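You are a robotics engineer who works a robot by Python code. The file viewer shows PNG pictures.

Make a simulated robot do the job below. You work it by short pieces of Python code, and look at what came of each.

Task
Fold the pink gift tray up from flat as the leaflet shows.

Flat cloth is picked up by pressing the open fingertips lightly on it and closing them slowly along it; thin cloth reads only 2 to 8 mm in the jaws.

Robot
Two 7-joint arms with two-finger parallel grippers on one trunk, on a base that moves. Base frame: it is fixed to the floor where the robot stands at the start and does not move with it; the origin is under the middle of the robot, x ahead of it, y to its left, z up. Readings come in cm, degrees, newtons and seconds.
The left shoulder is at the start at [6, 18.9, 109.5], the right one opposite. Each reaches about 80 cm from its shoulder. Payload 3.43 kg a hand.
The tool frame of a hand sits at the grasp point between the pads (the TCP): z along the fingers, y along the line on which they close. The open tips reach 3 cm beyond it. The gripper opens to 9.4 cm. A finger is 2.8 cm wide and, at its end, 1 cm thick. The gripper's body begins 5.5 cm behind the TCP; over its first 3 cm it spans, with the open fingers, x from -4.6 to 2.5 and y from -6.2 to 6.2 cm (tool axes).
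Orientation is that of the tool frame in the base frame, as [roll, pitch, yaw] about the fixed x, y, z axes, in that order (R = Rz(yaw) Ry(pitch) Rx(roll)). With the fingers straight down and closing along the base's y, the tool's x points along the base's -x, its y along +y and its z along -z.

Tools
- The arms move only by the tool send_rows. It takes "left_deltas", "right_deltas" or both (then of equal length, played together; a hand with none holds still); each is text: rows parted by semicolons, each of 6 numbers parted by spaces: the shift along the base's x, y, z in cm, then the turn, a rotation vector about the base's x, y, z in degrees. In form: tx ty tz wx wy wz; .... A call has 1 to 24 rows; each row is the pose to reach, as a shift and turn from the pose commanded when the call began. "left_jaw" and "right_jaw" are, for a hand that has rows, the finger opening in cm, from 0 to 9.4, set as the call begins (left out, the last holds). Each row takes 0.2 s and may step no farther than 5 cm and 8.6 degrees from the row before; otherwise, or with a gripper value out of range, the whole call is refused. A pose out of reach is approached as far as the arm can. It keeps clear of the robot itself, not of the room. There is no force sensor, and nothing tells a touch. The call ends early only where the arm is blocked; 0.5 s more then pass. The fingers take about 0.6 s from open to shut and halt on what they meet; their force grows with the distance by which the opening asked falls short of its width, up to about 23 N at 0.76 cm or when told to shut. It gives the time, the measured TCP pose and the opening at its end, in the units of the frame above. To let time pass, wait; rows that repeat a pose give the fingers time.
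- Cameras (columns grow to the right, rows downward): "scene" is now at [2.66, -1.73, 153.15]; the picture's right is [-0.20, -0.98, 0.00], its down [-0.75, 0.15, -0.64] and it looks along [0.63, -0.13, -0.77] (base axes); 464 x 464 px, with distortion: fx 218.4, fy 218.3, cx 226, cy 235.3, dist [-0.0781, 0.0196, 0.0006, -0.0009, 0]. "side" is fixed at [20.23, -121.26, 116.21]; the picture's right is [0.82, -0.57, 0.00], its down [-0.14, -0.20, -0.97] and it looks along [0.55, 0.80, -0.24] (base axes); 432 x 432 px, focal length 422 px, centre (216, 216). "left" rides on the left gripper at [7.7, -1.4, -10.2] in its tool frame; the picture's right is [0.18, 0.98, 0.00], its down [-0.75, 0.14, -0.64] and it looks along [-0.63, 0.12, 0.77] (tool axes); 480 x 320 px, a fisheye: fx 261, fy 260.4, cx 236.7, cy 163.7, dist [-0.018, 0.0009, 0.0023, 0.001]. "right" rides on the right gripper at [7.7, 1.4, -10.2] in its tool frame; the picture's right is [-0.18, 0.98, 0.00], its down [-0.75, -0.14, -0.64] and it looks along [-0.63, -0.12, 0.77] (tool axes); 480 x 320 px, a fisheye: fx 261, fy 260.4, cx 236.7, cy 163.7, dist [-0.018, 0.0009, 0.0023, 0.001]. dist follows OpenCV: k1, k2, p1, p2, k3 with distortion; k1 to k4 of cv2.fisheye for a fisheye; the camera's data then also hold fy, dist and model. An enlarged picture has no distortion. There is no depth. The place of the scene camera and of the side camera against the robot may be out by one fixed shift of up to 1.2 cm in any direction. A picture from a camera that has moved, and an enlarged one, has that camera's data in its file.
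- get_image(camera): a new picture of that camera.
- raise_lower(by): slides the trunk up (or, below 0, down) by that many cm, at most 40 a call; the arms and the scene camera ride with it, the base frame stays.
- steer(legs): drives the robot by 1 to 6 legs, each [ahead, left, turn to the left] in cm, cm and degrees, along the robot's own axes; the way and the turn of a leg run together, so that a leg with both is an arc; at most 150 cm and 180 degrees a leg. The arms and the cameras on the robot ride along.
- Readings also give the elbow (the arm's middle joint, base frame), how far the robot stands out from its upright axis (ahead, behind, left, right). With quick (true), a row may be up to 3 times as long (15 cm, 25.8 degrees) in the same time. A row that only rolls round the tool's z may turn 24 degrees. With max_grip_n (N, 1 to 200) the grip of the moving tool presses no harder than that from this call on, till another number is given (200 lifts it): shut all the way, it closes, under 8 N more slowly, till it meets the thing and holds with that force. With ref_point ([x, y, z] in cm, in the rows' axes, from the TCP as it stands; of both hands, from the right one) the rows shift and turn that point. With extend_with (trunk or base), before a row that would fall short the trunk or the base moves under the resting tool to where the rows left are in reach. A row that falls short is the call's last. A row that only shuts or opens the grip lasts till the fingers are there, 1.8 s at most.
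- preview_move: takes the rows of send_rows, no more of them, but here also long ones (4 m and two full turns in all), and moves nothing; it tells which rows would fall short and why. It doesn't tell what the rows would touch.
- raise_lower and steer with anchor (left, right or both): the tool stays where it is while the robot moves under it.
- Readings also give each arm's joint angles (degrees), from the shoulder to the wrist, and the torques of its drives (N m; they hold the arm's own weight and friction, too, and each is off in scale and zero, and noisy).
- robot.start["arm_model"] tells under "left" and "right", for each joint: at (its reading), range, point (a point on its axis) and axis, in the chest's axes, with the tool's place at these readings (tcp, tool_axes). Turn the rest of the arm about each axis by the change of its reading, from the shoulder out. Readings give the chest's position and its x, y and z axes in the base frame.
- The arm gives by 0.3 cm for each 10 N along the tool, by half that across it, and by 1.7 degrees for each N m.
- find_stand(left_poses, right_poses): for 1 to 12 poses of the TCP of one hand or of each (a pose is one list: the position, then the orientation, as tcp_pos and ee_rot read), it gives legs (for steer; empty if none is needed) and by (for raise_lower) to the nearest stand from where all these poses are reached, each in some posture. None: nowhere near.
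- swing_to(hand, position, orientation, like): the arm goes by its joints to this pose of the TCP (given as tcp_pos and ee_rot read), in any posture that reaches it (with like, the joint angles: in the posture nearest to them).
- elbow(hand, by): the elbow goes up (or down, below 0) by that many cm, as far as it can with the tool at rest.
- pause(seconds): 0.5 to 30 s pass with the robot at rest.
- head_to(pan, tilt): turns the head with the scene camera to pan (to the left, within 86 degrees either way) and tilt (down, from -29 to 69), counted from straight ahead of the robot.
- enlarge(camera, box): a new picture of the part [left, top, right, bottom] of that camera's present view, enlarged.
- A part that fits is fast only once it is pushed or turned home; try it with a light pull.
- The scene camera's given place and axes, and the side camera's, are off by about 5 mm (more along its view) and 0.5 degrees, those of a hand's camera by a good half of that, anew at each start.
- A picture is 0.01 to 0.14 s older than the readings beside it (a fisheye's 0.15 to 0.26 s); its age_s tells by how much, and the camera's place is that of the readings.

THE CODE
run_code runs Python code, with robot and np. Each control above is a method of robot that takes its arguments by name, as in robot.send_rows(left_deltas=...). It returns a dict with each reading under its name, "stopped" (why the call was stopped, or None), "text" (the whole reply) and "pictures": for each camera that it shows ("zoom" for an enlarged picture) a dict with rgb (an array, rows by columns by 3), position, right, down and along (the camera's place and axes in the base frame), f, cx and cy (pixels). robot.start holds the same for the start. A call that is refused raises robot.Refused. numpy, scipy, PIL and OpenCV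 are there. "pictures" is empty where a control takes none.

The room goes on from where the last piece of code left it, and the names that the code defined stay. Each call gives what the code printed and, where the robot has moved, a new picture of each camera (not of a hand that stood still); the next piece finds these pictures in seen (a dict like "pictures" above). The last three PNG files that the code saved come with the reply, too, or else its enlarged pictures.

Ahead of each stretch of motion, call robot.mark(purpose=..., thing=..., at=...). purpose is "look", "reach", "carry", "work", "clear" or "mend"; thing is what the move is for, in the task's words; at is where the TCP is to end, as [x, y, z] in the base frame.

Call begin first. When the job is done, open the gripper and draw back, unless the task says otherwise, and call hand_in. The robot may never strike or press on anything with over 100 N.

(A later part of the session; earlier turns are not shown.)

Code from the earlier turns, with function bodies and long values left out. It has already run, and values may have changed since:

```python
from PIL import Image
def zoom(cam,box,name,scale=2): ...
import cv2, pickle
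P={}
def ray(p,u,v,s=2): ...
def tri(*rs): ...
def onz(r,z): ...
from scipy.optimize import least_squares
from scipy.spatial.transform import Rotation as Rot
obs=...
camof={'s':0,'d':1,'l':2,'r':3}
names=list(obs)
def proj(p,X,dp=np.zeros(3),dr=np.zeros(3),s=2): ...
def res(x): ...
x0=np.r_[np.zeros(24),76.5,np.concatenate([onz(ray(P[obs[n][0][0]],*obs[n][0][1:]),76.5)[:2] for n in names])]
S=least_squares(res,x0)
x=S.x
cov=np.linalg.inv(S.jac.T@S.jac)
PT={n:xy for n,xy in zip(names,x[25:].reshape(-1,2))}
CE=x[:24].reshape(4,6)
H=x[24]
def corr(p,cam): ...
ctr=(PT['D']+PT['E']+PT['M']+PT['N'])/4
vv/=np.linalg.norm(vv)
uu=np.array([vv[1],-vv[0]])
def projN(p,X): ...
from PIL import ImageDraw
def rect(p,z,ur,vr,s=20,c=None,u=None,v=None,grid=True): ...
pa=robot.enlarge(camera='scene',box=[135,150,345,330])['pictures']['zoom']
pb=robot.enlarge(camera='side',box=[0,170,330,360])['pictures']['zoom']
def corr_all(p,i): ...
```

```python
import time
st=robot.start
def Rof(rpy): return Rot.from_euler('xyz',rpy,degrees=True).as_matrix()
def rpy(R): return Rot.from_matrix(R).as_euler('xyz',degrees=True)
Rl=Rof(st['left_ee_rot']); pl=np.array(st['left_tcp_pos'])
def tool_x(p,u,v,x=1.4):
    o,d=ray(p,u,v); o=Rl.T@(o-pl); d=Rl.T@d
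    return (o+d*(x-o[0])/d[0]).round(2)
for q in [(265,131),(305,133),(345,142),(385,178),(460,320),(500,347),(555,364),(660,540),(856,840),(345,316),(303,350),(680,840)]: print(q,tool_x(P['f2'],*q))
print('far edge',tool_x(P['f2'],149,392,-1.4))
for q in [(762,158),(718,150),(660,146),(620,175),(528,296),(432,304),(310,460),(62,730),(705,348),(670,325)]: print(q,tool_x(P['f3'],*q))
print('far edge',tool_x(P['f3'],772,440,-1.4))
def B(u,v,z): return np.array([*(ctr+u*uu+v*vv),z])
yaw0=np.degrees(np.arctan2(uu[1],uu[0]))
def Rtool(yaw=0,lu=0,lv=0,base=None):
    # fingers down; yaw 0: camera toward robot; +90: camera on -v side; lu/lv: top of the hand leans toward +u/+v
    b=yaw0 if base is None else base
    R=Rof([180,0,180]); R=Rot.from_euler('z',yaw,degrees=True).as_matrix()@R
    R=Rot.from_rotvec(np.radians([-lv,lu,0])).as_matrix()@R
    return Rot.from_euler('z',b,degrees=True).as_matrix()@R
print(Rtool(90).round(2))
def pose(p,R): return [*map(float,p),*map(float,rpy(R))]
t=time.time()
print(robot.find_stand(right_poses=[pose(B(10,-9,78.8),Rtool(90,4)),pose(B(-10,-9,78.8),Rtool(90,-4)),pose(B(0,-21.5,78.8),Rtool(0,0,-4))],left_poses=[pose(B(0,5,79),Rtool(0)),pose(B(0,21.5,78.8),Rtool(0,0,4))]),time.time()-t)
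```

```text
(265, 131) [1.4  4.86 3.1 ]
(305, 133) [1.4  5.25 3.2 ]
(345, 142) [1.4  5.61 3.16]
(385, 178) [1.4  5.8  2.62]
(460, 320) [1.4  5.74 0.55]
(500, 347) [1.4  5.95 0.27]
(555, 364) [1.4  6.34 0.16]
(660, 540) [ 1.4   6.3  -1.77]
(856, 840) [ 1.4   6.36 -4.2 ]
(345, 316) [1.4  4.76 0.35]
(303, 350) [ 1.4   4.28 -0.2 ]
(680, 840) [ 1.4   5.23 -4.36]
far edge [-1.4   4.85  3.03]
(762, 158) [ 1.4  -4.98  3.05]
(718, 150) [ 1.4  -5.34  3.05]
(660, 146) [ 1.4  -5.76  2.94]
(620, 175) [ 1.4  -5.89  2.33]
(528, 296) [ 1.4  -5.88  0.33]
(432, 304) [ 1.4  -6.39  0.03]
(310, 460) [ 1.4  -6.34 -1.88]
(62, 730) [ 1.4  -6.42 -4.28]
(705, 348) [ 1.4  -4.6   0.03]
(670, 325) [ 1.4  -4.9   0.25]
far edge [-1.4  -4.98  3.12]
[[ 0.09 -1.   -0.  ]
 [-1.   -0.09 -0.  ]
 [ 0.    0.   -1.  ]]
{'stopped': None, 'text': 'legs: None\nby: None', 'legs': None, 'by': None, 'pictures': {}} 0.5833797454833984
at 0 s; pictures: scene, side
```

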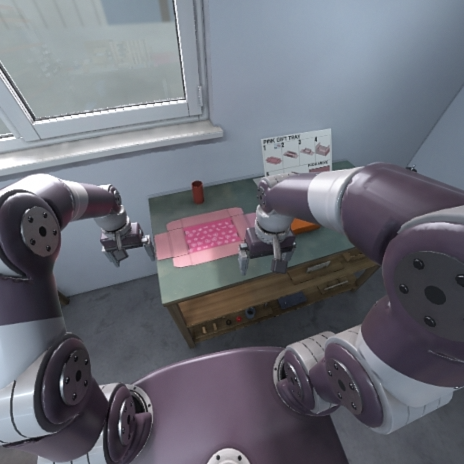

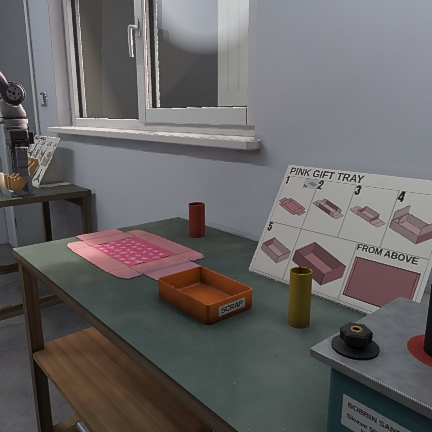

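```python
for nm,kw in [('far4',dict(right_poses=[pose(B(10,-9,78.8),Rtool(90,4))])),('far0',dict(right_poses=[pose(B(10,-9,78.8),Rtool(90,0))])),
 ('near',dict(right_poses=[pose(B(-10,-9,78.8),Rtool(90,-4))])),('rend',dict(right_poses=[pose(B(0,-21.5,78.8),Rtool(0,0,-4))])),
 ('hold',dict(left_poses=[pose(B(0,5,79),Rtool(0))])),('lend',dict(left_poses=[pose(B(0,21.5,78.8),Rtool(0,0,4))])),
 ('both',dict(right_poses=[pose(B(10,-9,78.8),Rtool(90,4)),pose(B(-10,-9,78.8),Rtool(90,-4))],left_poses=[pose(B(0,5,79),Rtool(0))]))]:
    print(nm,robot.find_stand(**kw)['text'].replace('\n','  '))
AM=st['arm_model']
def fk(side,q):
    m=AM[side]; R=np.eye(3); t=np.zeros(3); pts=[]
    for i in range(7):
        a=np.array(m['axis'][i]);a=a/np.linalg.norm(a); p=np.array(m['point'][i])
        pts.append(R@p+t)
        Ri=Rot.from_rotvec(a*np.radians(q[i]-m['at'][i])).as_matrix()
        t=R@(p-Ri@p)+t; R=R@Ri
    return R@np.array(m['tcp'])+t, R@np.array(m['tool_axes']).T, np.array(pts)
def ik(side,p,R,q0=None):
    m=AM[side]; q0=np.array(m['at'] if q0 is None else q0,float); lo,hi=np.array(m['range']).T
    q0=np.clip(q0,lo+1.1,hi-1.1)
    def f(q):
        pp,RR,_=fk(side,q)
        return np.r_[pp-p,Rot.from_matrix(RR@R.T).as_rotvec()*30,(q-q0)*0.002]
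    s=least_squares(f,q0,bounds=(lo+1,hi-1))
    return s.x,np.linalg.norm(s.fun[:6])
for ub in (-58,-55,-52,-49):
  for zc in (100,105,110,115):
    q,e=ik('right',np.array([10-ub,-9,78.8-zc]),Rtool(90,4,base=0))
    print(ub,zc,q.round(0),round(e,2))
```

```text
far4 legs: [[60.0, 45.0, 0.0]]  by: 0.0
far0 legs: [[52.5, 45.0, 0.0]]  by: -10.0
near legs: [[7.5, 0.0, 0.0]]  by: 0.0
rend legs: [[15.0, -7.5, 0.0], [0.0, 0.0, 15.0]]  by: 0.0
hold legs: [[15.0, -15.0, 0.0]]  by: -10.0
lend legs: [[15.0, 0.0, 0.0]]  by: 0.0
both legs: None  by: None
-58 100 [ -9.  75. -12.  57.   1.  54. -81.] 7.04
-58 105 [ -9.  82. -12.  51.   1.  54. -81.] 6.41
-58 110 [ -9.  90. -12.  44.   1.  54. -82.] 6.16
-58 115 [ -9.  97. -12.  37.   1.  54. -82.] 6.37
-55 100 [ -9.  73. -12.  62.   1.  54. -81.] 5.27
-55 105 [ -9.  80. -12.  56.   1.  54. -81.] 4.52
-55 110 [ -9.  88. -12.  49.   1.  54. -81.] 4.16
-55 115 [ -9.  96. -12.  41.   1.  54. -81.] 4.26
-52 100 [-10.  70. -12.  67.   1.  54. -81.] 3.55
-52 105 [-10.  78. -12.  61.   1.  54. -81.] 2.7
-52 110 [-10.  86. -12.  53.   1.  54. -81.] 2.23
-52 115 [-10.  94. -12.  45.   1.  54. -81.] 2.21
-49 100 [-10.  67. -12.  72.   1.  54. -80.] 1.9
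-49 105 [-10.  75. -12.  66.   1.  54. -80.] 0.93
-49 110 [-10.  83. -12.  58.   1.  54. -80.] 0.36
-49 115 [-10.  92. -12.  50.   1.  54. -80.] 0.24
at 0 s; pictures: scene, side
```

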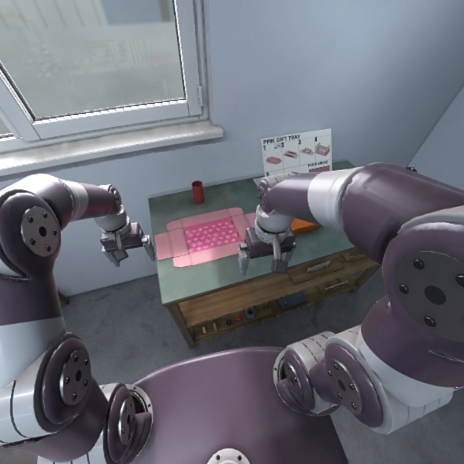

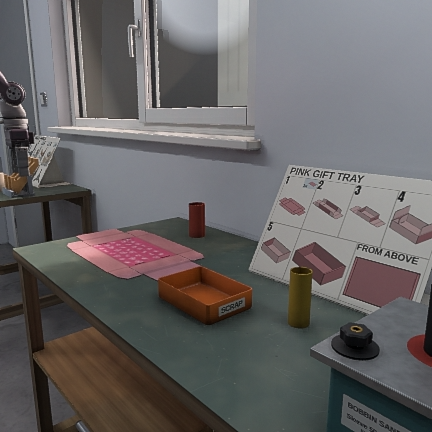

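```python
tgt=B(-54.3,0.5,0)[:2]; d=tgt-np.array([0.14,0.06]); th=yaw0-0.2
a=np.radians(0.2+th/2); leg=[float(d@[np.cos(a),np.sin(a)]),float(d@[-np.sin(a),np.cos(a)]),float(th)]
print(tgt,leg)
robot.mark(purpose='reach',thing='pink gift tray',at=[float(x) for x in B(0,4.8,79)])
r=robot.steer(legs=[leg]); print(r['text'])
```

```text
[ 14.53428827 -13.04823982] [13.741424387631046, -13.791110964328762, 5.161324202090689]
time: 2.0
left_tcp_pos: [57.6, 8.25, 100.89]
left_ee_rot: [180.0, -0.2, -174.7]
left_opening: 9.42
left_joint angles: [-2.2, 15.6, 17.3, 97.0, 0.0, 50.1, 2.2]
left_joint torques: [0.16, -12.56, -9.91, -3.24, 0.11, 0.02, 0.07]
left_elbow: [34.67, 7.02, 136.04]
right_tcp_pos: [46.78, -26.97, 107.87]
right_ee_rot: [-180.0, -0.4, -174.6]
right_opening: 9.43
right_joint angles: [-4.9, -8.3, 6.2, 127.0, 0.0, 55.1, 4.9]
right_joint torques: [0.01, -4.56, -5.65, -4.72, 0.09, 0.02, -0.04]
right_elbow: [22.87, -31.11, 141.35]
trunk travel left (down, up): [-66.7, 32.3]
robot x, y, heading: [14.35, -12.99, 5.0]
stands out: [49.6, 23.7, 25.6, 26.0]
chest position: [14.57, -13.23, 109.45]
chest axes: [[0.9957, 0.093, -0.0019], [-0.093, 0.9957, 0.0006], [0.002, -0.0004, 1.0]]
head pan, tilt: [-11.5, 50.2]
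at 2 s; pictures: scene, right, left, side
```

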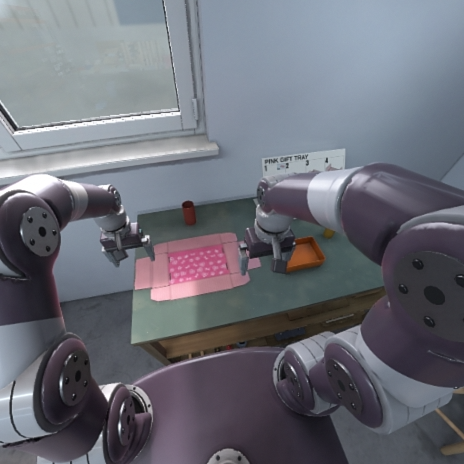

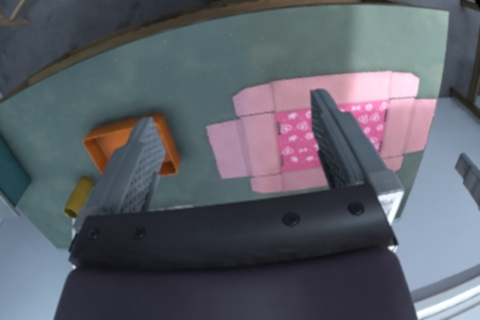

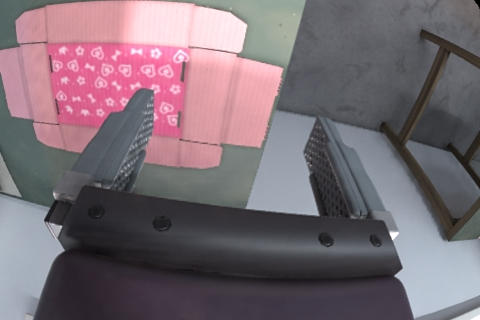

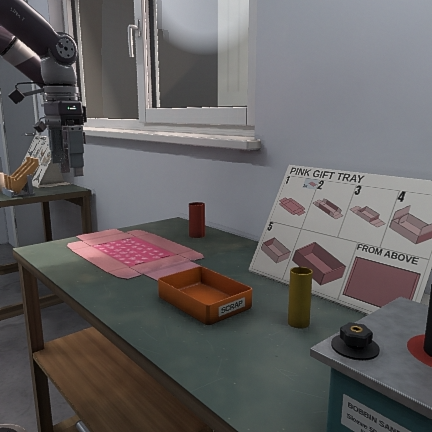

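```python
from scipy.spatial.transform import Slerp
last=r
cmd={s:(np.array(r[s+'_tcp_pos'],float),Rof(r[s+'_ee_rot'])) for s in('left','right')}
def rv(R): return np.degrees(Rot.from_matrix(R).as_rotvec())
def interp(a,b,t):
    return (a[0]+(b[0]-a[0])*t, Rot.from_rotvec(np.radians(rv(b[1]@a[1].T))*t).as_matrix()@a[1])
def dense(start,wps,smooth=True):
    pts=[start]+list(wps); out=[start]
    for a,b in zip(pts[:-1],pts[1:]):
        n=max(1,int(np.ceil(max(np.linalg.norm(b[0]-a[0])/0.1,np.linalg.norm(rv(b[1]@a[1].T))/0.4))))
        out+=[interp(a,b,(i+1)/n) for i in range(n)]
    return out
def path(side,wps,step=3.5,rstep=7.5,n=None,start=None,ease=True):
    D=dense(cmd[side] if start is None else start,wps)
    c=np.r_[0,np.cumsum([max(np.linalg.norm(b[0]-a[0])/step,np.linalg.norm(rv(b[1]@a[1].T))/rstep,1e-6) for a,b in zip(D[:-1],D[1:])])]
    if n is None: n=max(1,int(np.ceil(c[-1]+(1 if ease and c[-1]>1.5 else 0))))
    w=np.ones(n)
    if ease and n>=3: w[0]=w[-1]=0.5
    ts=np.cumsum(w)/w.sum()*c[-1]; out=[]
    for t in ts:
        i=min(np.searchsorted(c,t-1e-9),len(D)-1); i=max(i,1)
        out.append(interp(D[i-1],D[i],min(1,(t-c[i-1])/(c[i]-c[i-1]))))
    return out
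def rows(side,ps):
    p0,R0=cmd[side]
    return '; '.join(' '.join('%.3f'%x for x in [*(p-p0),*rv(R@R0.T)]) for p,R in ps)
def L(p): 
    d=np.asarray(p)[:2]-ctr; return np.array([d@uu,d@vv,p[2]])
def report(r):
    for s in('left','right'):
        p=np.array(r[s+'_tcp_pos']);R=Rof(r[s+'_ee_rot'])
        print(s,'uvz',L(p).round(2),'err',(L(p)-L(cmd[s][0])).round(2),'rot err',rv(R@cmd[s][1].T).round(1),'jaw',r[s+'_opening'],'q',r[s+'_joint angles'],'tq',r[s+'_joint torques'])
    print('t',r['time'],'stopped',r['stopped'],'chest',r['chest position'])
def pad(ps,n): return list(ps)+[ps[-1]]*(n-len(ps))
def args(l,rr):
    kw={}; n=max(len(l or []),len(rr or []))
    if l: kw['left_deltas']=rows('left',pad(l,n))
    if rr: kw['right_deltas']=rows('right',pad(rr,n))
    return kw
def prev(l=None,r=None):
    o=robot.preview_move(**args(l,r)); print('PREVIEW',len(l or []),len(r or []),o['text']); return o
def go(l=None,r=None,quiet=False,**kw):
    global last
    o=robot.send_rows(**args(l,r),**kw); last=o
    if o['stopped']: print('STOPPED',o['text'])
    else:
        if l: cmd['left']=l[-1]
        if r: cmd['right']=r[-1]
    if not quiet: report(o)
    return o
def mark(purpose,thing,p): robot.mark(purpose=purpose,thing=thing,at=[round(float(x),1) for x in p])
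pl_=path('left',[(B(0,4.8,H+3+3.5),Rtool(0))],n=14)
pr_=path('right',[(B(-17.9,-9.5,H+3+5),Rtool(90,-4))],n=14)
prev(pl_,pr_)
```

```text
PREVIEW 14 14 every row is in reach
at 2 s; pictures: scene, side
```

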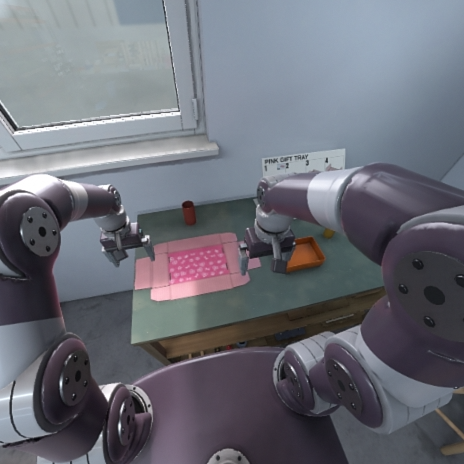

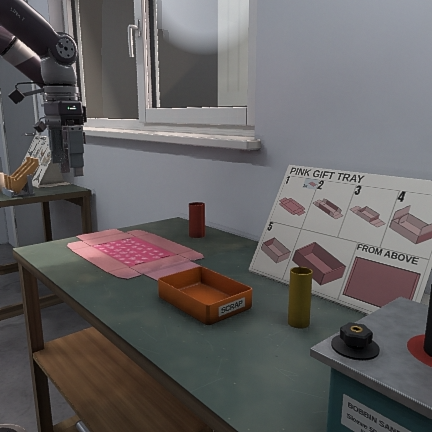

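```python
P['l2']=zoom('left',[20,0,260,200],'a.png'); P['r2']=zoom('right',[195,50,435,215],'b.png')
mark('reach','pink gift tray',pl_[-1][0])
r=go(pl_,pr_)
P['l3']=zoom('left',[90,0,380,210],'c.png'); P['r3']=zoom('right',[130,0,380,210],'d.png')
```

```text
left uvz [-0.09  4.79 82.74] err [-0.09 -0.01  0.21] rot err [-0.   0.1 -0.1] jaw 9.42 q [-16.7, 54.7, 16.2, 65.6, 0.0, 43.5, 16.7] tq [0.09, -18.19, -10.81, -3.09, 0.16, -0.02, 0.03]
right uvz [-17.88  -9.42  84.37] err [0.02 0.08 0.34] rot err [0.2 0.2 0.1] jaw 9.43 q [-17.3, 25.5, 27.2, 116.1, -8.3, 7.3, -64.7] tq [-0.09, -10.41, -6.93, -1.96, 0.07, -0.02, -0.05]
t 5.8 stopped None chest [14.57, -13.18, 109.45]
at 6 s; pictures: scene, right, left, side, b.png, c.png, d.png
```

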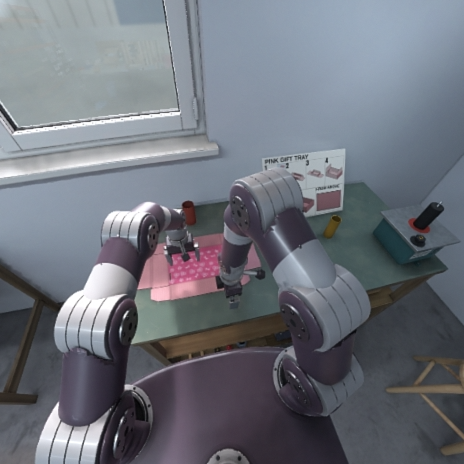

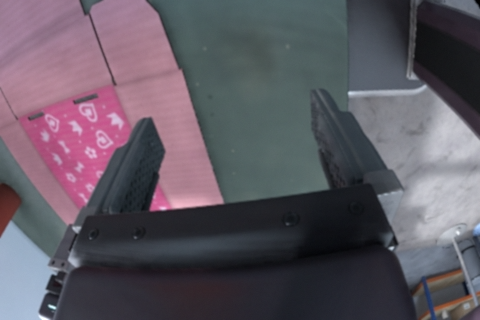

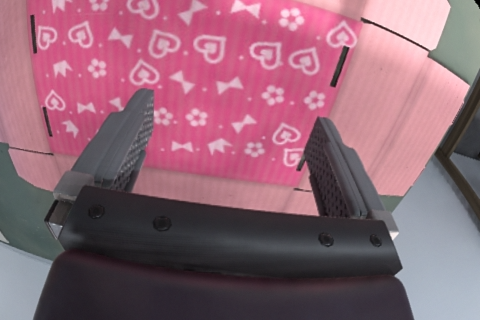

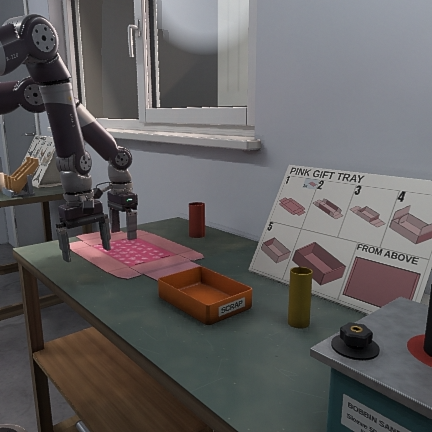

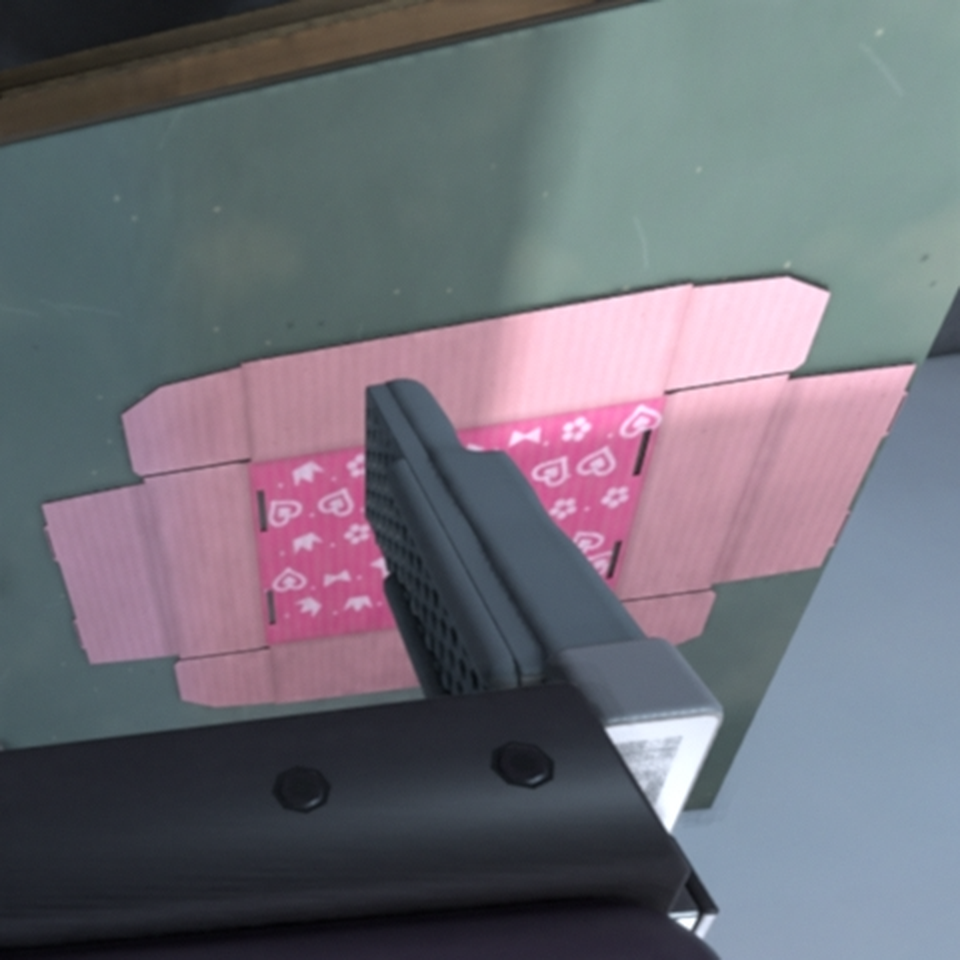

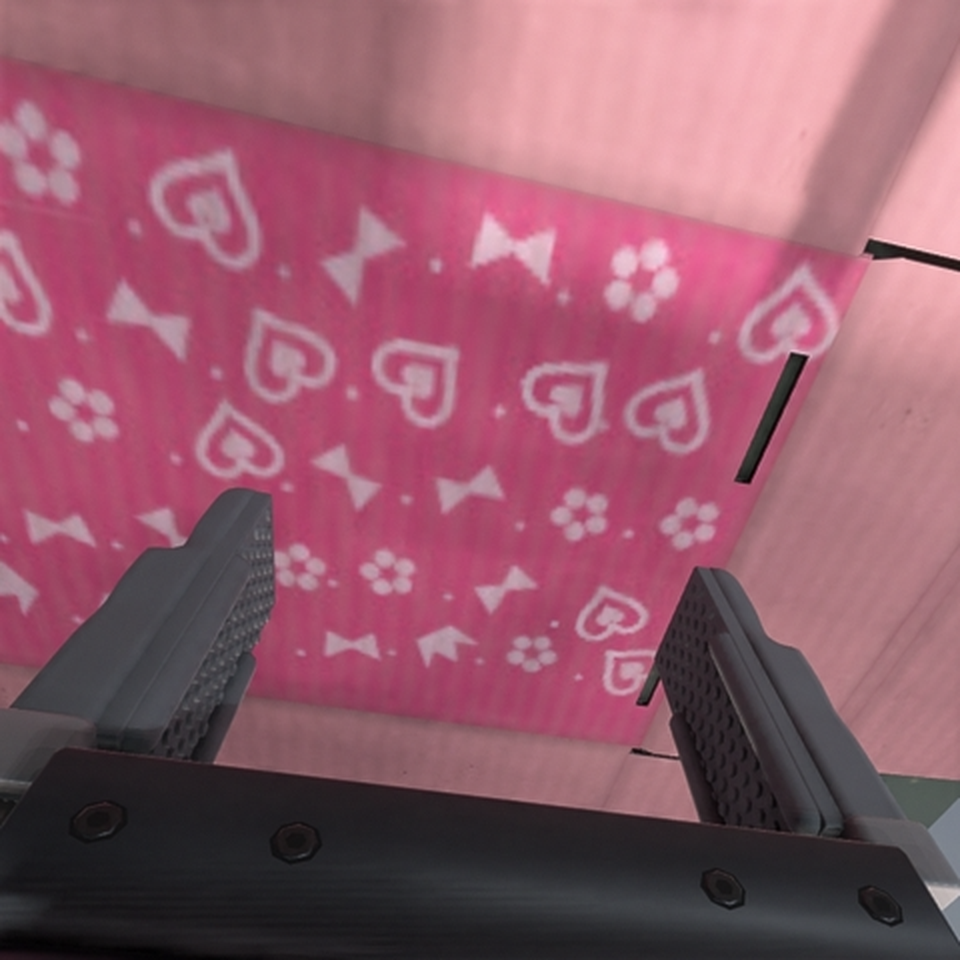

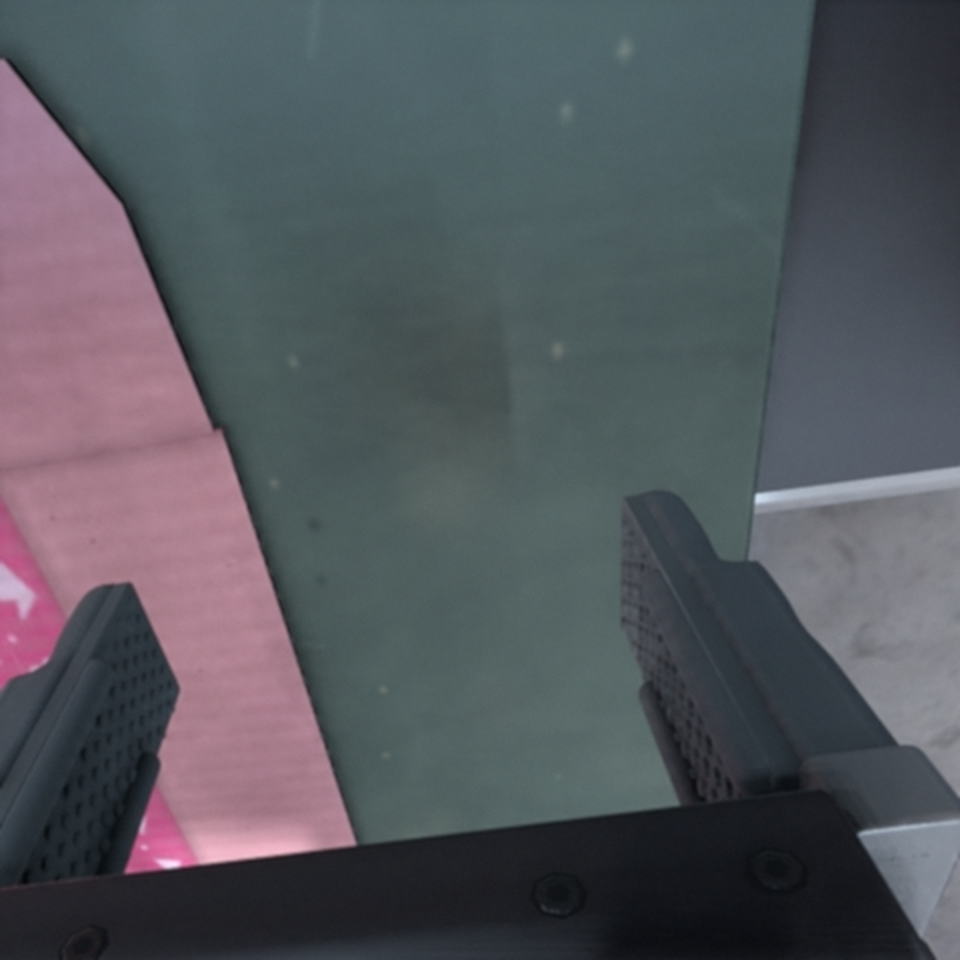

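```python
def proj_any(p,X):
    X=np.asarray(X,float); d=X-p['position']; x=d@p['right']; y=d@p['down']; z=d@p['along']
    if p.get('model')=='fisheye':
        rr=np.hypot(x,y)+1e-9; th=np.arctan2(rr,z); k=p['dist']
        td=th*(1+k[0]*th**2+k[1]*th**4+k[2]*th**6+k[3]*th**8)
        return p['cx']+p['f']*td*x/rr, p['cy']+p['fy']*td*y/rr
    z=np.maximum(z,1e-3); x=x/z;y=y/z
    if 'dist' in p:
        k1,k2,p1,p2,k3=p['dist']; r2=x*x+y*y; g=1+k1*r2+k2*r2**2+k3*r2**3
        x,y=x*g+2*p1*x*y+p2*(r2+2*x*x), y*g+p1*(r2+2*y*y)+2*p2*x*y
    return p['cx']+p['f']*x, p['cy']+p.get('fy',p['f'])*y
TS=20
def grid_uv(ur=(-7.5,7.5),vr=(-12,12)):
    return np.meshgrid(np.arange(ur[1],ur[0],-1/TS),np.arange(vr[1],vr[0],-1/TS),indexing='ij')
GU,GV=grid_uv()
def W(u,v,z,fr):
    a=np.radians(fr[2]); u=np.asarray(u,float); v=np.asarray(v,float)
    return np.stack([fr[0]+u*np.cos(a)-v*np.sin(a),fr[1]+u*np.sin(a)+v*np.cos(a),z+0*u],-1)
def rect2(p,fr,z):
    a,b=proj_any(p,W(GU,GV,z,fr))
    return cv2.remap(p['rgb'],a.astype('f4'),b.astype('f4'),cv2.INTER_CUBIC)
FR=np.array([*ctr,yaw0])
t1=rect2(corr(P['s1'],'scene'),FR,H); t2=rect2(corr(P['s2'],'scene'),FR,H)
TPL=np.where((GV>0)[...,None],t1,t2)
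def gray(im): return im[...,1].astype('f4')
def match(p,fr,z,rad=14,hw=18,thr=0.88):
    im=gray(rect2(p,fr,z)); T=gray(TPL); out=[]
    imp=cv2.copyMakeBorder(im,rad,rad,rad,rad,cv2.BORDER_REPLICATE)
    for i in range(hw,T.shape[0]-hw,24):
        for j in range(hw,T.shape[1]-hw,24):
            t=T[i-hw:i+hw+1,j-hw:j+hw+1]
            if t.std()<12: continue
            c=cv2.matchTemplate(imp[i-hw:i+hw+1+2*rad,j-hw:j+hw+1+2*rad],t,cv2.TM_CCOEFF_NORMED)
            a,b=np.unravel_index(c.argmax(),c.shape)
            if c[a,b]<thr or a in(0,2*rad) or b in(0,2*rad): continue
            da=.5*(c[a-1,b]-c[a+1,b])/(c[a-1,b]-2*c[a,b]+c[a+1,b]); db=.5*(c[a,b-1]-c[a,b+1])/(c[a,b-1]-2*c[a,b]+c[a,b+1])
            u,v=GU[i,j],GV[i,j]
            px=proj_any(p,W(u-(a+da-rad)/TS,v-(b+db-rad)/TS,z,fr))
            out.append([u,v,float(px[0]),float(px[1])])
    return np.array(out).reshape(-1,4)
P['l3f']=robot.get_image(camera='left')['pictures']['left']; P['r3f']=robot.get_image(camera='right')['pictures']['right']
MT={k:match(P[k],FR,H,rad=20) for k in('l1','l2','l3','l3f','r1','r2','r3f')}
print({k:len(v) for k,v in MT.items()})
obs2={'r2':dict(A=(915,365),B=(821,566),C=(692,283),D=(250,460),E=(268,648),F=(242,364),G=(159,386),H=(122,414),I=(43,504),M=(665,391),O1=(788,276),O2=(829,293)),
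'l3':dict(M=(866,246),N=(632,750)),'r3':dict(F=(222,429),G=(124,203),H=(6,60))}
for n in names:
    for k,u,v in obs[n]:
        if k[0] in 'lr': obs2.setdefault(k,{})[n]=(u,v)
UV={n:L([*PT[n],0])[:2] for n in names}
def hcorr(p,e):
    A=np.array([p['right'],p['down'],p['along']]).T; q=dict(p)
    q['position']=p['position']+A@e[:3]; A2=A@Rot.from_rotvec(np.radians(e[3:])).as_matrix()
    q['right'],q['down'],q['along']=A2.T; return q
def res2(x):
    e={'l':x[:6],'r':x[6:12]}; fr=x[12:15]; z=x[15]; sc=x[16]; r=[]
    for k,m in MT.items():
        if len(m):
            a,b=proj_any(hcorr(P[k],e[k[0]]),W(m[:,0]*sc,m[:,1]*sc,z,fr)); w=1/np.sqrt(max(1,len(m)/15))/0.7
            r+=list((a-m[:,2])*w)+list((b-m[:,3])*w)
    for k,dd in obs2.items():
        for n,(u,v) in dd.items():
            a,b=proj_any(hcorr(P[k],e[k[0]]),W(UV[n][0]*sc,UV[n][1]*sc,z,fr))
            r+=[(a-((u+.5)/2-.5))/1.2,(b-((v+.5)/2-.5))/1.2]
    r+=list(x[:12]/0.22)
    return np.array(r)
S=least_squares(res2,np.r_[np.zeros(12),FR,H,1],loss='soft_l1'); x=S.x
print(x.round(3),np.sqrt(np.diag(np.linalg.inv(S.jac.T@S.jac))).round(2),np.sqrt(np.mean(S.fun**2)),FR)
Image.fromarray(np.vstack([TPL,rect2(hcorr(P['l3f'],x[:6]),x[12:15],x[15])])).save('a.png')
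```

```text
{'l1': 80, 'l2': 144, 'l3': 125, 'l3f': 154, 'r1': 69, 'r2': 77, 'r3f': 61}
[-9.3000e-02  8.0000e-02  5.6700e-01 -3.1800e-01  1.0600e-01  6.2800e-01
 -3.5000e-02 -1.6300e-01 -2.4800e-01 -4.6100e-01  2.7500e-01  1.4600e-01
  6.9141e+01 -8.4750e+00  4.9980e+00  7.5944e+01  9.9900e-01] [0.08 0.16 0.21 0.07 0.03 0.07 0.08 0.17 0.21 0.11 0.1  0.06 0.04 0.08
 0.08 0.27 0.  ] 0.3639406605463616 [68.64345817 -8.47246311  5.3613242 ]
at 6 s; pictures: a.png
```

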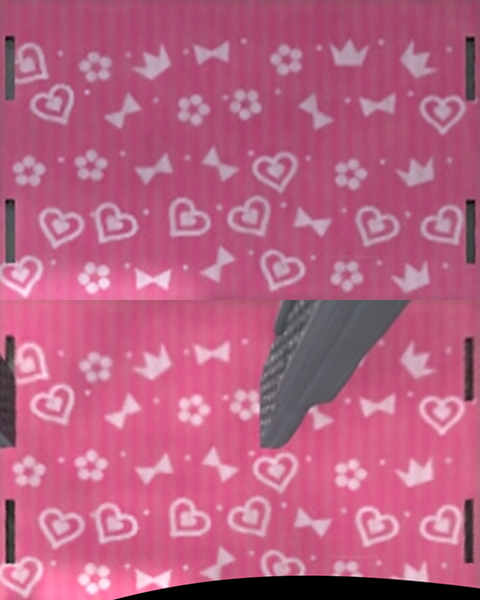

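```python
HC={'left':x[:6].copy(),'right':x[6:12].copy()}
def setframe(fr):
    global FR,ctr,uu,vv,yaw0
    FR=np.array(fr,float); ctr=FR[:2].copy(); yaw0=FR[2]; a=np.radians(yaw0)
    uu=np.array([np.cos(a),np.sin(a)]); vv=np.array([-np.sin(a),np.cos(a)])
setframe(x[12:15]); H=x[15]
tq0=last['left_joint torques']
ps=path('left',[(B(0,4.8,79.3),Rtool(0))],step=1.6)+[(B(0,4.8,78.8),Rtool(0)),(B(0,4.8,78.45),Rtool(0))]
mark('reach','tray floor',ps[-1][0])
r=go(ps)
```

```text
left uvz [-0.2   4.9  79.29] err [-0.2   0.1   0.84] rot err [ 0.1 -0.1 -0.1] jaw 9.42 q [-16.5, 60.8, 15.9, 61.2, 0.0, 42.0, 16.1] tq [1.6, -12.42, -7.73, -2.22, -0.18, -1.17, -0.07]
right uvz [-18.47  -9.49  84.33] err [-0.13  0.08  0.3 ] rot err [0.2 0.  0.1] jaw 9.43 q [-17.3, 25.6, 27.2, 116.0, -8.2, 7.3, -64.7] tq [0.27, -9.97, -7.07, -2.26, 0.1, -0.01, -0.07]
t 7.2 stopped None chest [14.56, -13.12, 109.48]
at 7 s; pictures: scene, left, side
```

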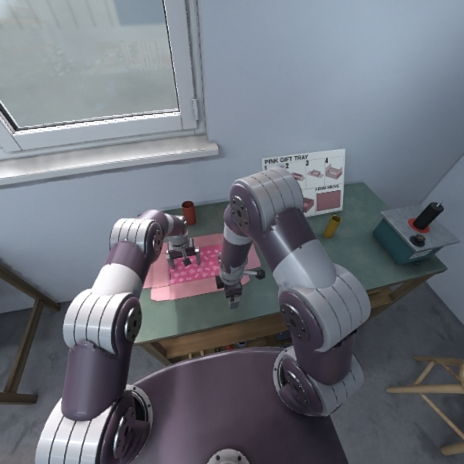

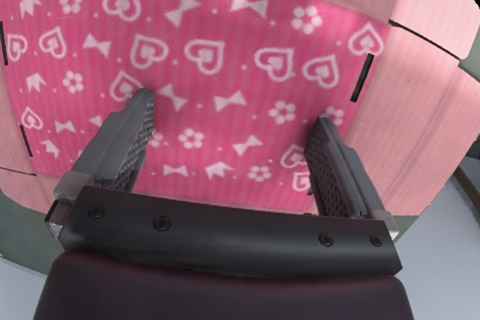

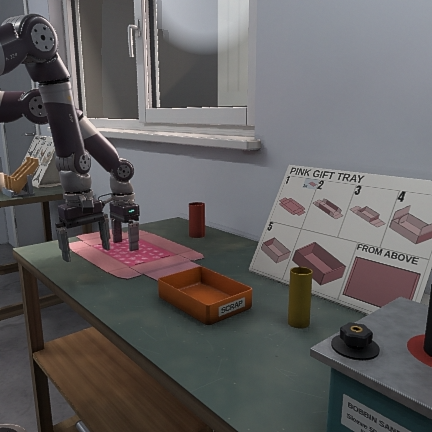

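```python
ps=path('left',[(B(-8.2,4.8,78.55),Rtool(0))],step=1.8)
prev(ps)
mark('carry','pink gift tray',ps[-1][0])
r=go(ps)
def fitframe(p,fr,z,cam,rad=20,fitz=False):
    q=hcorr(p,HC[cam]) if cam in HC else p
    fr=np.array(fr,float)
    for it in range(2):
        m=match(q,fr,z,rad=rad if it==0 else 8)
        if len(m)<4: print('few matches',len(m)); return None
        def f(x):
            a,b=proj_any(q,W(m[:,0],m[:,1],x[3] if fitz else z,x[:3])); return np.r_[a-m[:,2],b-m[:,3]]
        s=least_squares(f,np.r_[fr,z],loss='soft_l1'); fr=s.x[:3]
        if fitz: z=s.x[3]
    print(cam,'n',len(m),'frame',fr.round(2),'z',round(z,2),'rms',np.sqrt(np.mean(s.fun**2)).round(2))
    return fr
g=np.r_[B(-7.7,0,0)[:2],yaw0]
def pic(cam): return robot.get_image(camera=cam)['pictures'][cam]
pL,pR=pic('left'),pic('right')
f1=fitframe(pL,g,H,'left',fitz=True); f2=fitframe(pR,g if f1 is None else f1,H,'right',fitz=True)
```

```text
PREVIEW 6 0 every row is in reach
left uvz [-8.02  4.9  79.24] err [0.18 0.1  0.69] rot err [ 0.1 -0.9 -0.3] jaw 9.41 q [-19.6, 45.3, 26.6, 80.7, -0.5, 26.5, 19.4] tq [-0.82, -7.57, -2.68, 2.48, 0.49, 1.27, 0.05]
right uvz [-18.27  -9.55  84.21] err [0.06 0.02 0.18] rot err [0.1 0.1 0. ] jaw 9.43 q [-17.2, 25.6, 27.2, 116.0, -8.2, 7.3, -64.8] tq [-0.07, -10.64, -6.75, -2.02, -0.03, -0.1, 0.0]
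t 8.9 stopped None chest [14.64, -13.13, 109.45]
few matches 0
few matches 0
at 9 s; pictures: scene, left, side
```

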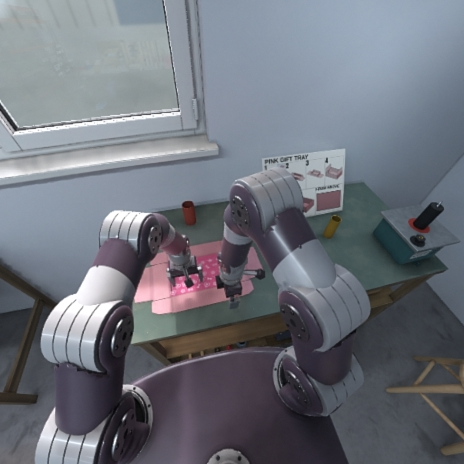

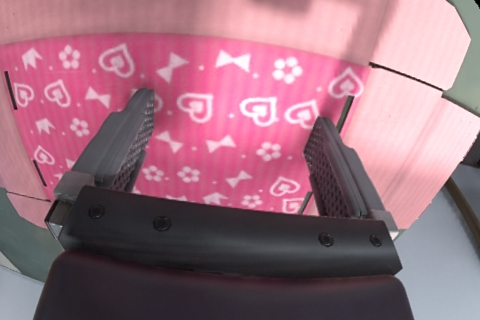

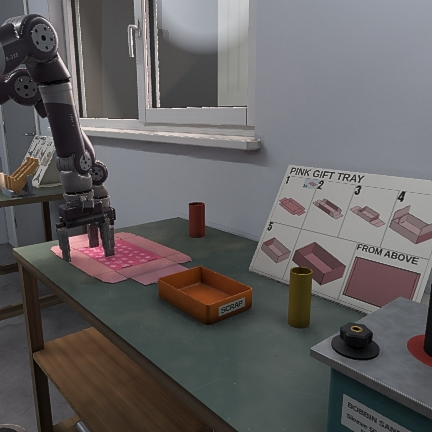

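```python
def search(p,cam,fr,z,ru=6,rv_=4,angs=(0,)):
    q=hcorr(p,HC[cam]) if cam in HC else p; best=None
    for da in angs:
        f=np.array(fr,float);f[2]+=da
        U,V=grid_uv((-7.5-ru,7.5+ru),(-12-rv_,12+rv_)); a,b=proj_any(q,W(U,V,z,f))
        im=cv2.remap(q['rgb'],a.astype('f4'),b.astype('f4'),cv2.INTER_LINEAR)
        def hp(i):
            g=gray(i); return np.clip(cv2.GaussianBlur(g,(0,0),2)-cv2.GaussianBlur(g,(0,0),10),-15,15)
        c=cv2.matchTemplate(hp(im),hp(TPL),cv2.TM_CCOEFF_NORMED); i,j=np.unravel_index(c.argmax(),c.shape)
        if best is None or c.max()>best[0]: best=(c.max(),np.r_[W(ru-i/TS,rv_-j/TS,0,f)[:2],f[2]])
    return best
b=search(pL,'left',g,H,angs=np.arange(-8,9,2)); print(b)
f1=fitframe(pL,b[1],H,'left',fitz=True); f2=fitframe(pR,f1,H,'right',fitz=True)
print(L([*f1[:2],0]))
Image.fromarray(pR['rgb']).resize((960,640),Image.LANCZOS).save('a.png')
```

```text
(np.float32(0.766897), array([64.51566123, -8.92355568,  6.9978668 ]))
left n 107 frame [64.52 -8.94  6.85] z 75.97 rms 0.23
right n 45 frame [64.87 -8.67  6.85] z 75.93 rms 0.2
[-4.64095133 -0.06151411  0.        ]
at 9 s; pictures: a.png
```

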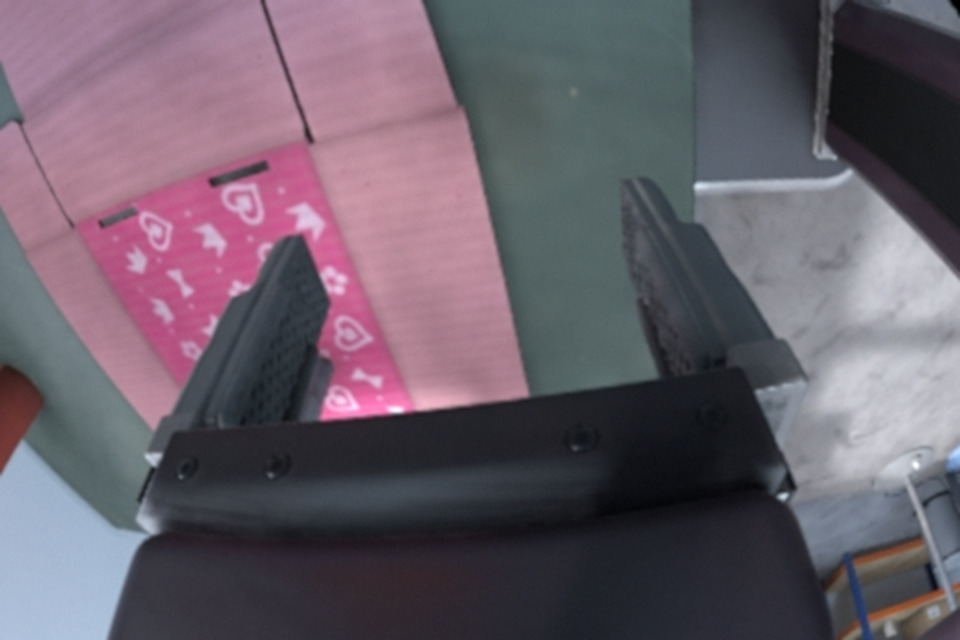

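```python
P['l4']=pL;P['r4']=pR
MT2={'l4':match(hcorr(pL,HC['left']),f1,75.97,rad=8),'r4':match(hcorr(pR,HC['right']),f2,75.93,rad=8)}
def tooltocam(side):
    p=robot.start['pictures'][side]; R=Rof(st[side+'_ee_rot']); t=np.array(st[side+'_tcp_pos'])
    return dict(position=R.T@(p['position']-t),right=R.T@p['right'],down=R.T@p['down'],along=R.T@p['along'])
TC={s:tooltocam(s) for s in('left','right')}
tips=[('left','f2',(265,131),1,1),('left','f2',(149,392),-1,1),('left','f3',(762,158),1,-1),('left','f3',(772,440),-1,-1),
('right','r3',(626,498),1,1),('right','r3',(622,626),-1,1),('right','r3',(133,584),1,-1),('right','r3',(180,690),-1,-1)]
def res3(x):
    r=list(res2(x[:17])); e={'l':x[:6],'r':x[6:12]}
    for k,m in MT2.items():
        a,b=proj_any(hcorr(P[k],e[k[0]]),W(m[:,0],m[:,1],x[15],x[17:20])); w=1/np.sqrt(len(m)/15)/1.5
        r+=list((a-m[:,2])*w)+list((b-m[:,3])*w)
    for s,k,(u,v),sx,sy in tips:
        q=dict(P[k]);q.update(TC[s]); a,b=proj_any(hcorr(q,e[s[0]]),np.array([sx*x[20],sy*x[21],x[22]]))
        sg=P[k]['f']/260*0.7
        r+=[(a-u/2)/sg,(b-v/2)/sg]
    r+=[(x[20]-1.37)/.05,(x[21]-4.8)/.15,(x[22]-3)/.2,(79.27-x[22]-x[15])/.1]
    return np.array(r)
S=least_squares(res3,np.r_[x,f1,1.4,4.8,3.0],loss='soft_l1'); y=S.x
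print(y.round(2),np.sqrt(np.mean(S.fun**2)))
HC={'left':y[:6].copy(),'right':y[6:12].copy()}; H=y[15]; TIP=y[22]
f1=fitframe(pL,y[17:20],H,'left',fitz=True); f2=fitframe(pR,f1,H,'right',fitz=True)
setframe(f2)
report(last)
for lean in (2.5,4):
    prev(None,[(B(-5,-9.5,86),Rtool(90,0)),(B(9.8,-9.5,82),Rtool(90,lean)),(B(9.8,-9.5,79.3),Rtool(90,lean))])
```

```text
[ 1.000e-02  2.000e-02  5.700e-01 -2.700e-01  9.000e-02  5.600e-01
  5.000e-02 -7.000e-02 -1.700e-01 -3.000e-01  2.900e-01  1.100e-01
  6.905e+01 -8.400e+00  5.040e+00  7.594e+01  1.000e+00  6.450e+01
 -8.810e+00  7.410e+00  1.350e+00  4.700e+00  2.910e+00] 0.40287756843704486
left n 107 frame [64.45 -8.87  6.93] z 75.93 rms 0.2
right n 45 frame [64.8  -8.58  6.91] z 75.88 rms 0.18
left uvz [-3.53  4.75 79.24] err [0.18 0.1  0.69] rot err [ 0.1 -0.9 -0.3] jaw 9.41 q [-19.6, 45.3, 26.6, 80.7, -0.5, 26.5, 19.4] tq [-0.82, -7.57, -2.68, 2.48, 0.49, 1.27, 0.05]
right uvz [-14.26  -9.35  84.21] err [0.06 0.02 0.18] rot err [0.1 0.1 0. ] jaw 9.43 q [-17.2, 25.6, 27.2, 116.0, -8.2, 7.3, -64.8] tq [-0.07, -10.64, -6.75, -2.02, -0.03, -0.1, 0.0]
t 8.9 stopped None chest [14.64, -13.13, 109.45]
PREVIEW 0 3 right hand would fall short: row 2, 3 (row 2: joint 6 at its end (1 is at the shoulder); short by 1.0 cm and 0.0 degrees; no clear posture reaches the last pose from here; it does with the base 10.0 cm ahead and 0.0 to the left; it does with the tool turned by [2.0, -15.0, 0.0] degrees about the base axes; with extend_with the robot looks for a place from which the rows are in reach)
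PREVIEW 0 3 right hand would fall short: row 2, 3 (row 2: joint 6 at its end (1 is at the shoulder); short by 1.9 cm and 1.0 degrees; no clear posture reaches the last pose from here; it does with the base 10.0 cm ahead and 0.0 to the left; it does with the tool turned by [2.0, -15.0, 0.0] degrees about the base axes; with extend_with the robot looks for a place from which the rows are in reach)
at 9 s; pictures: scene, side
```

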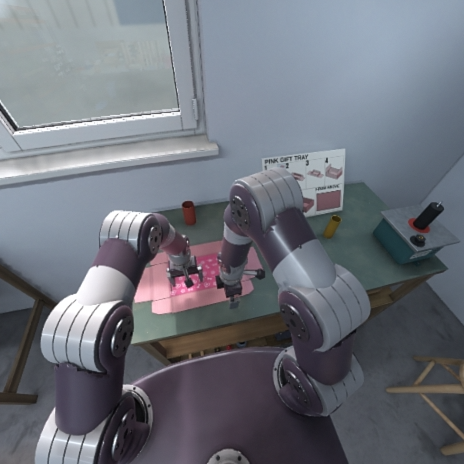

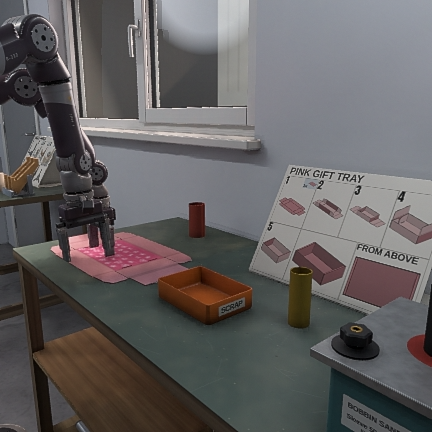

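```python
zoom('side',[55,210,127,282],'a.png'); zoom('scene',[160,258,215,313],'b.png'); zoom('left',[110,60,200,150],'c.png')
```

```text
at 9 s; pictures: a.png, b.png, c.png
```

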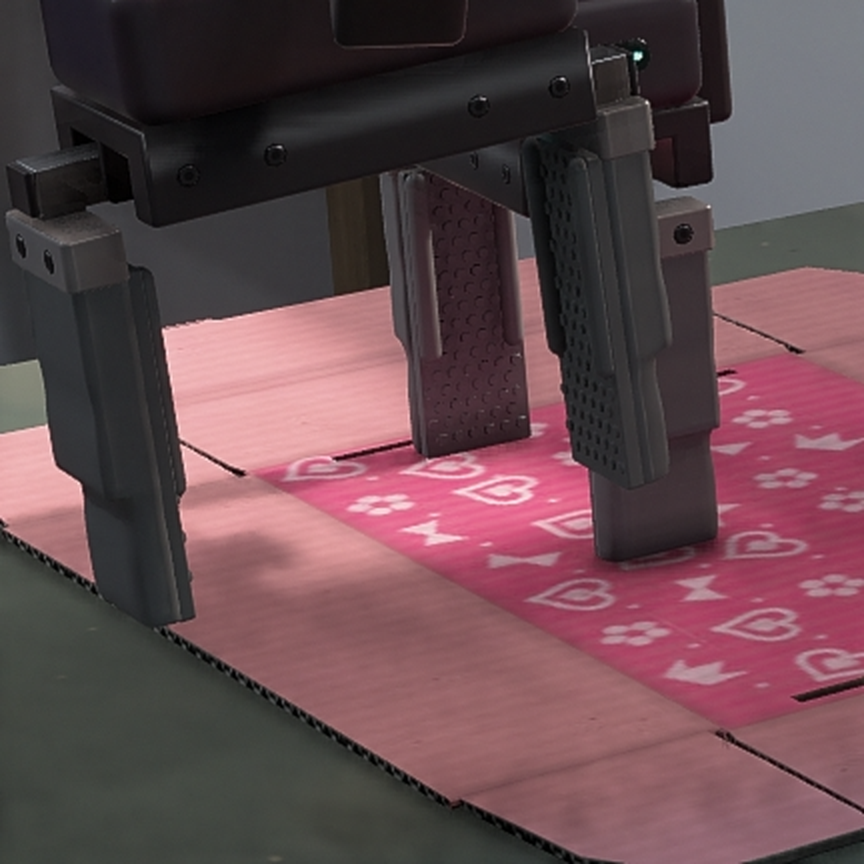

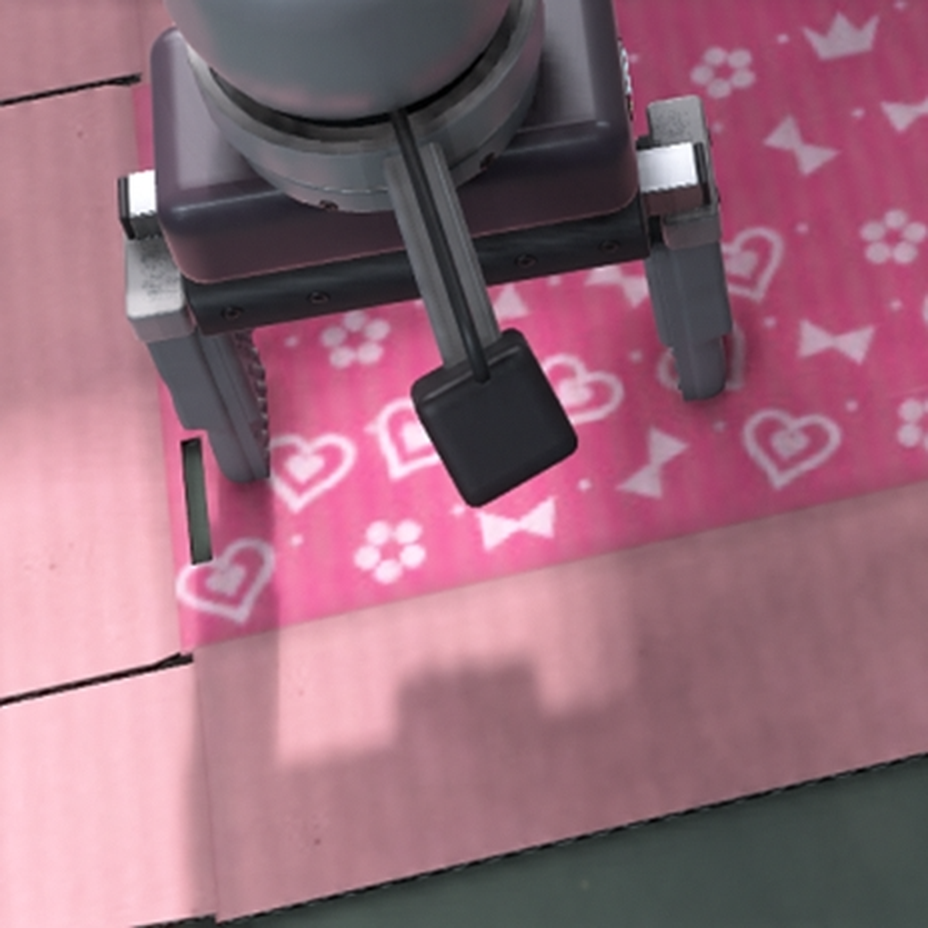

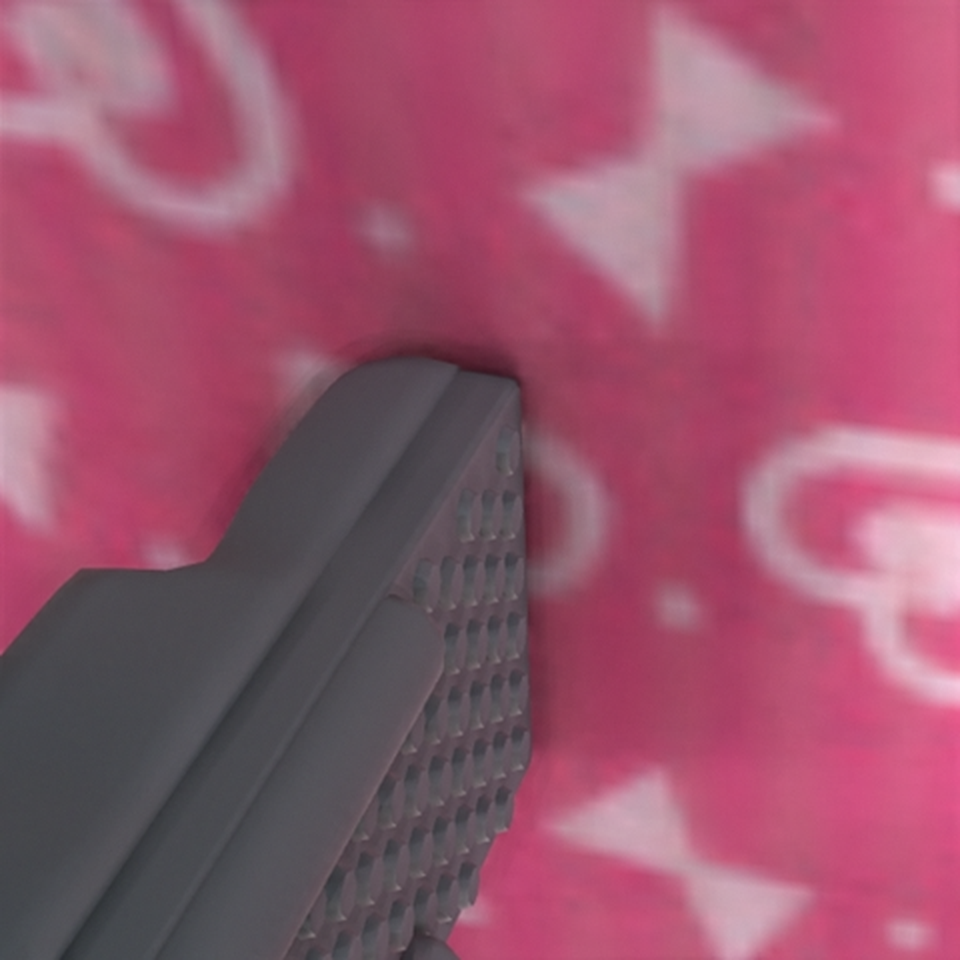

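```python
P['d5']=zoom('side',[0,290,142,432],'a.png'); P['r5']=zoom('right',[330,0,480,150],'b.png')
for dv in (0,):
    print(robot.find_stand(right_poses=[pose(B(9.8,-9.5,79.3),Rtool(90,2.5))])['text'])
    print(robot.find_stand(right_poses=[pose(B(12,-9.5,79.3),Rtool(90,2.5))])['text'])
```

```text
legs: [[0.0, 0.0, 90.0]]
by: 0.0
legs: [[0.0, 0.0, 90.0]]
by: -10.0
at 9 s; pictures: scene, side, a.png, b.png
```

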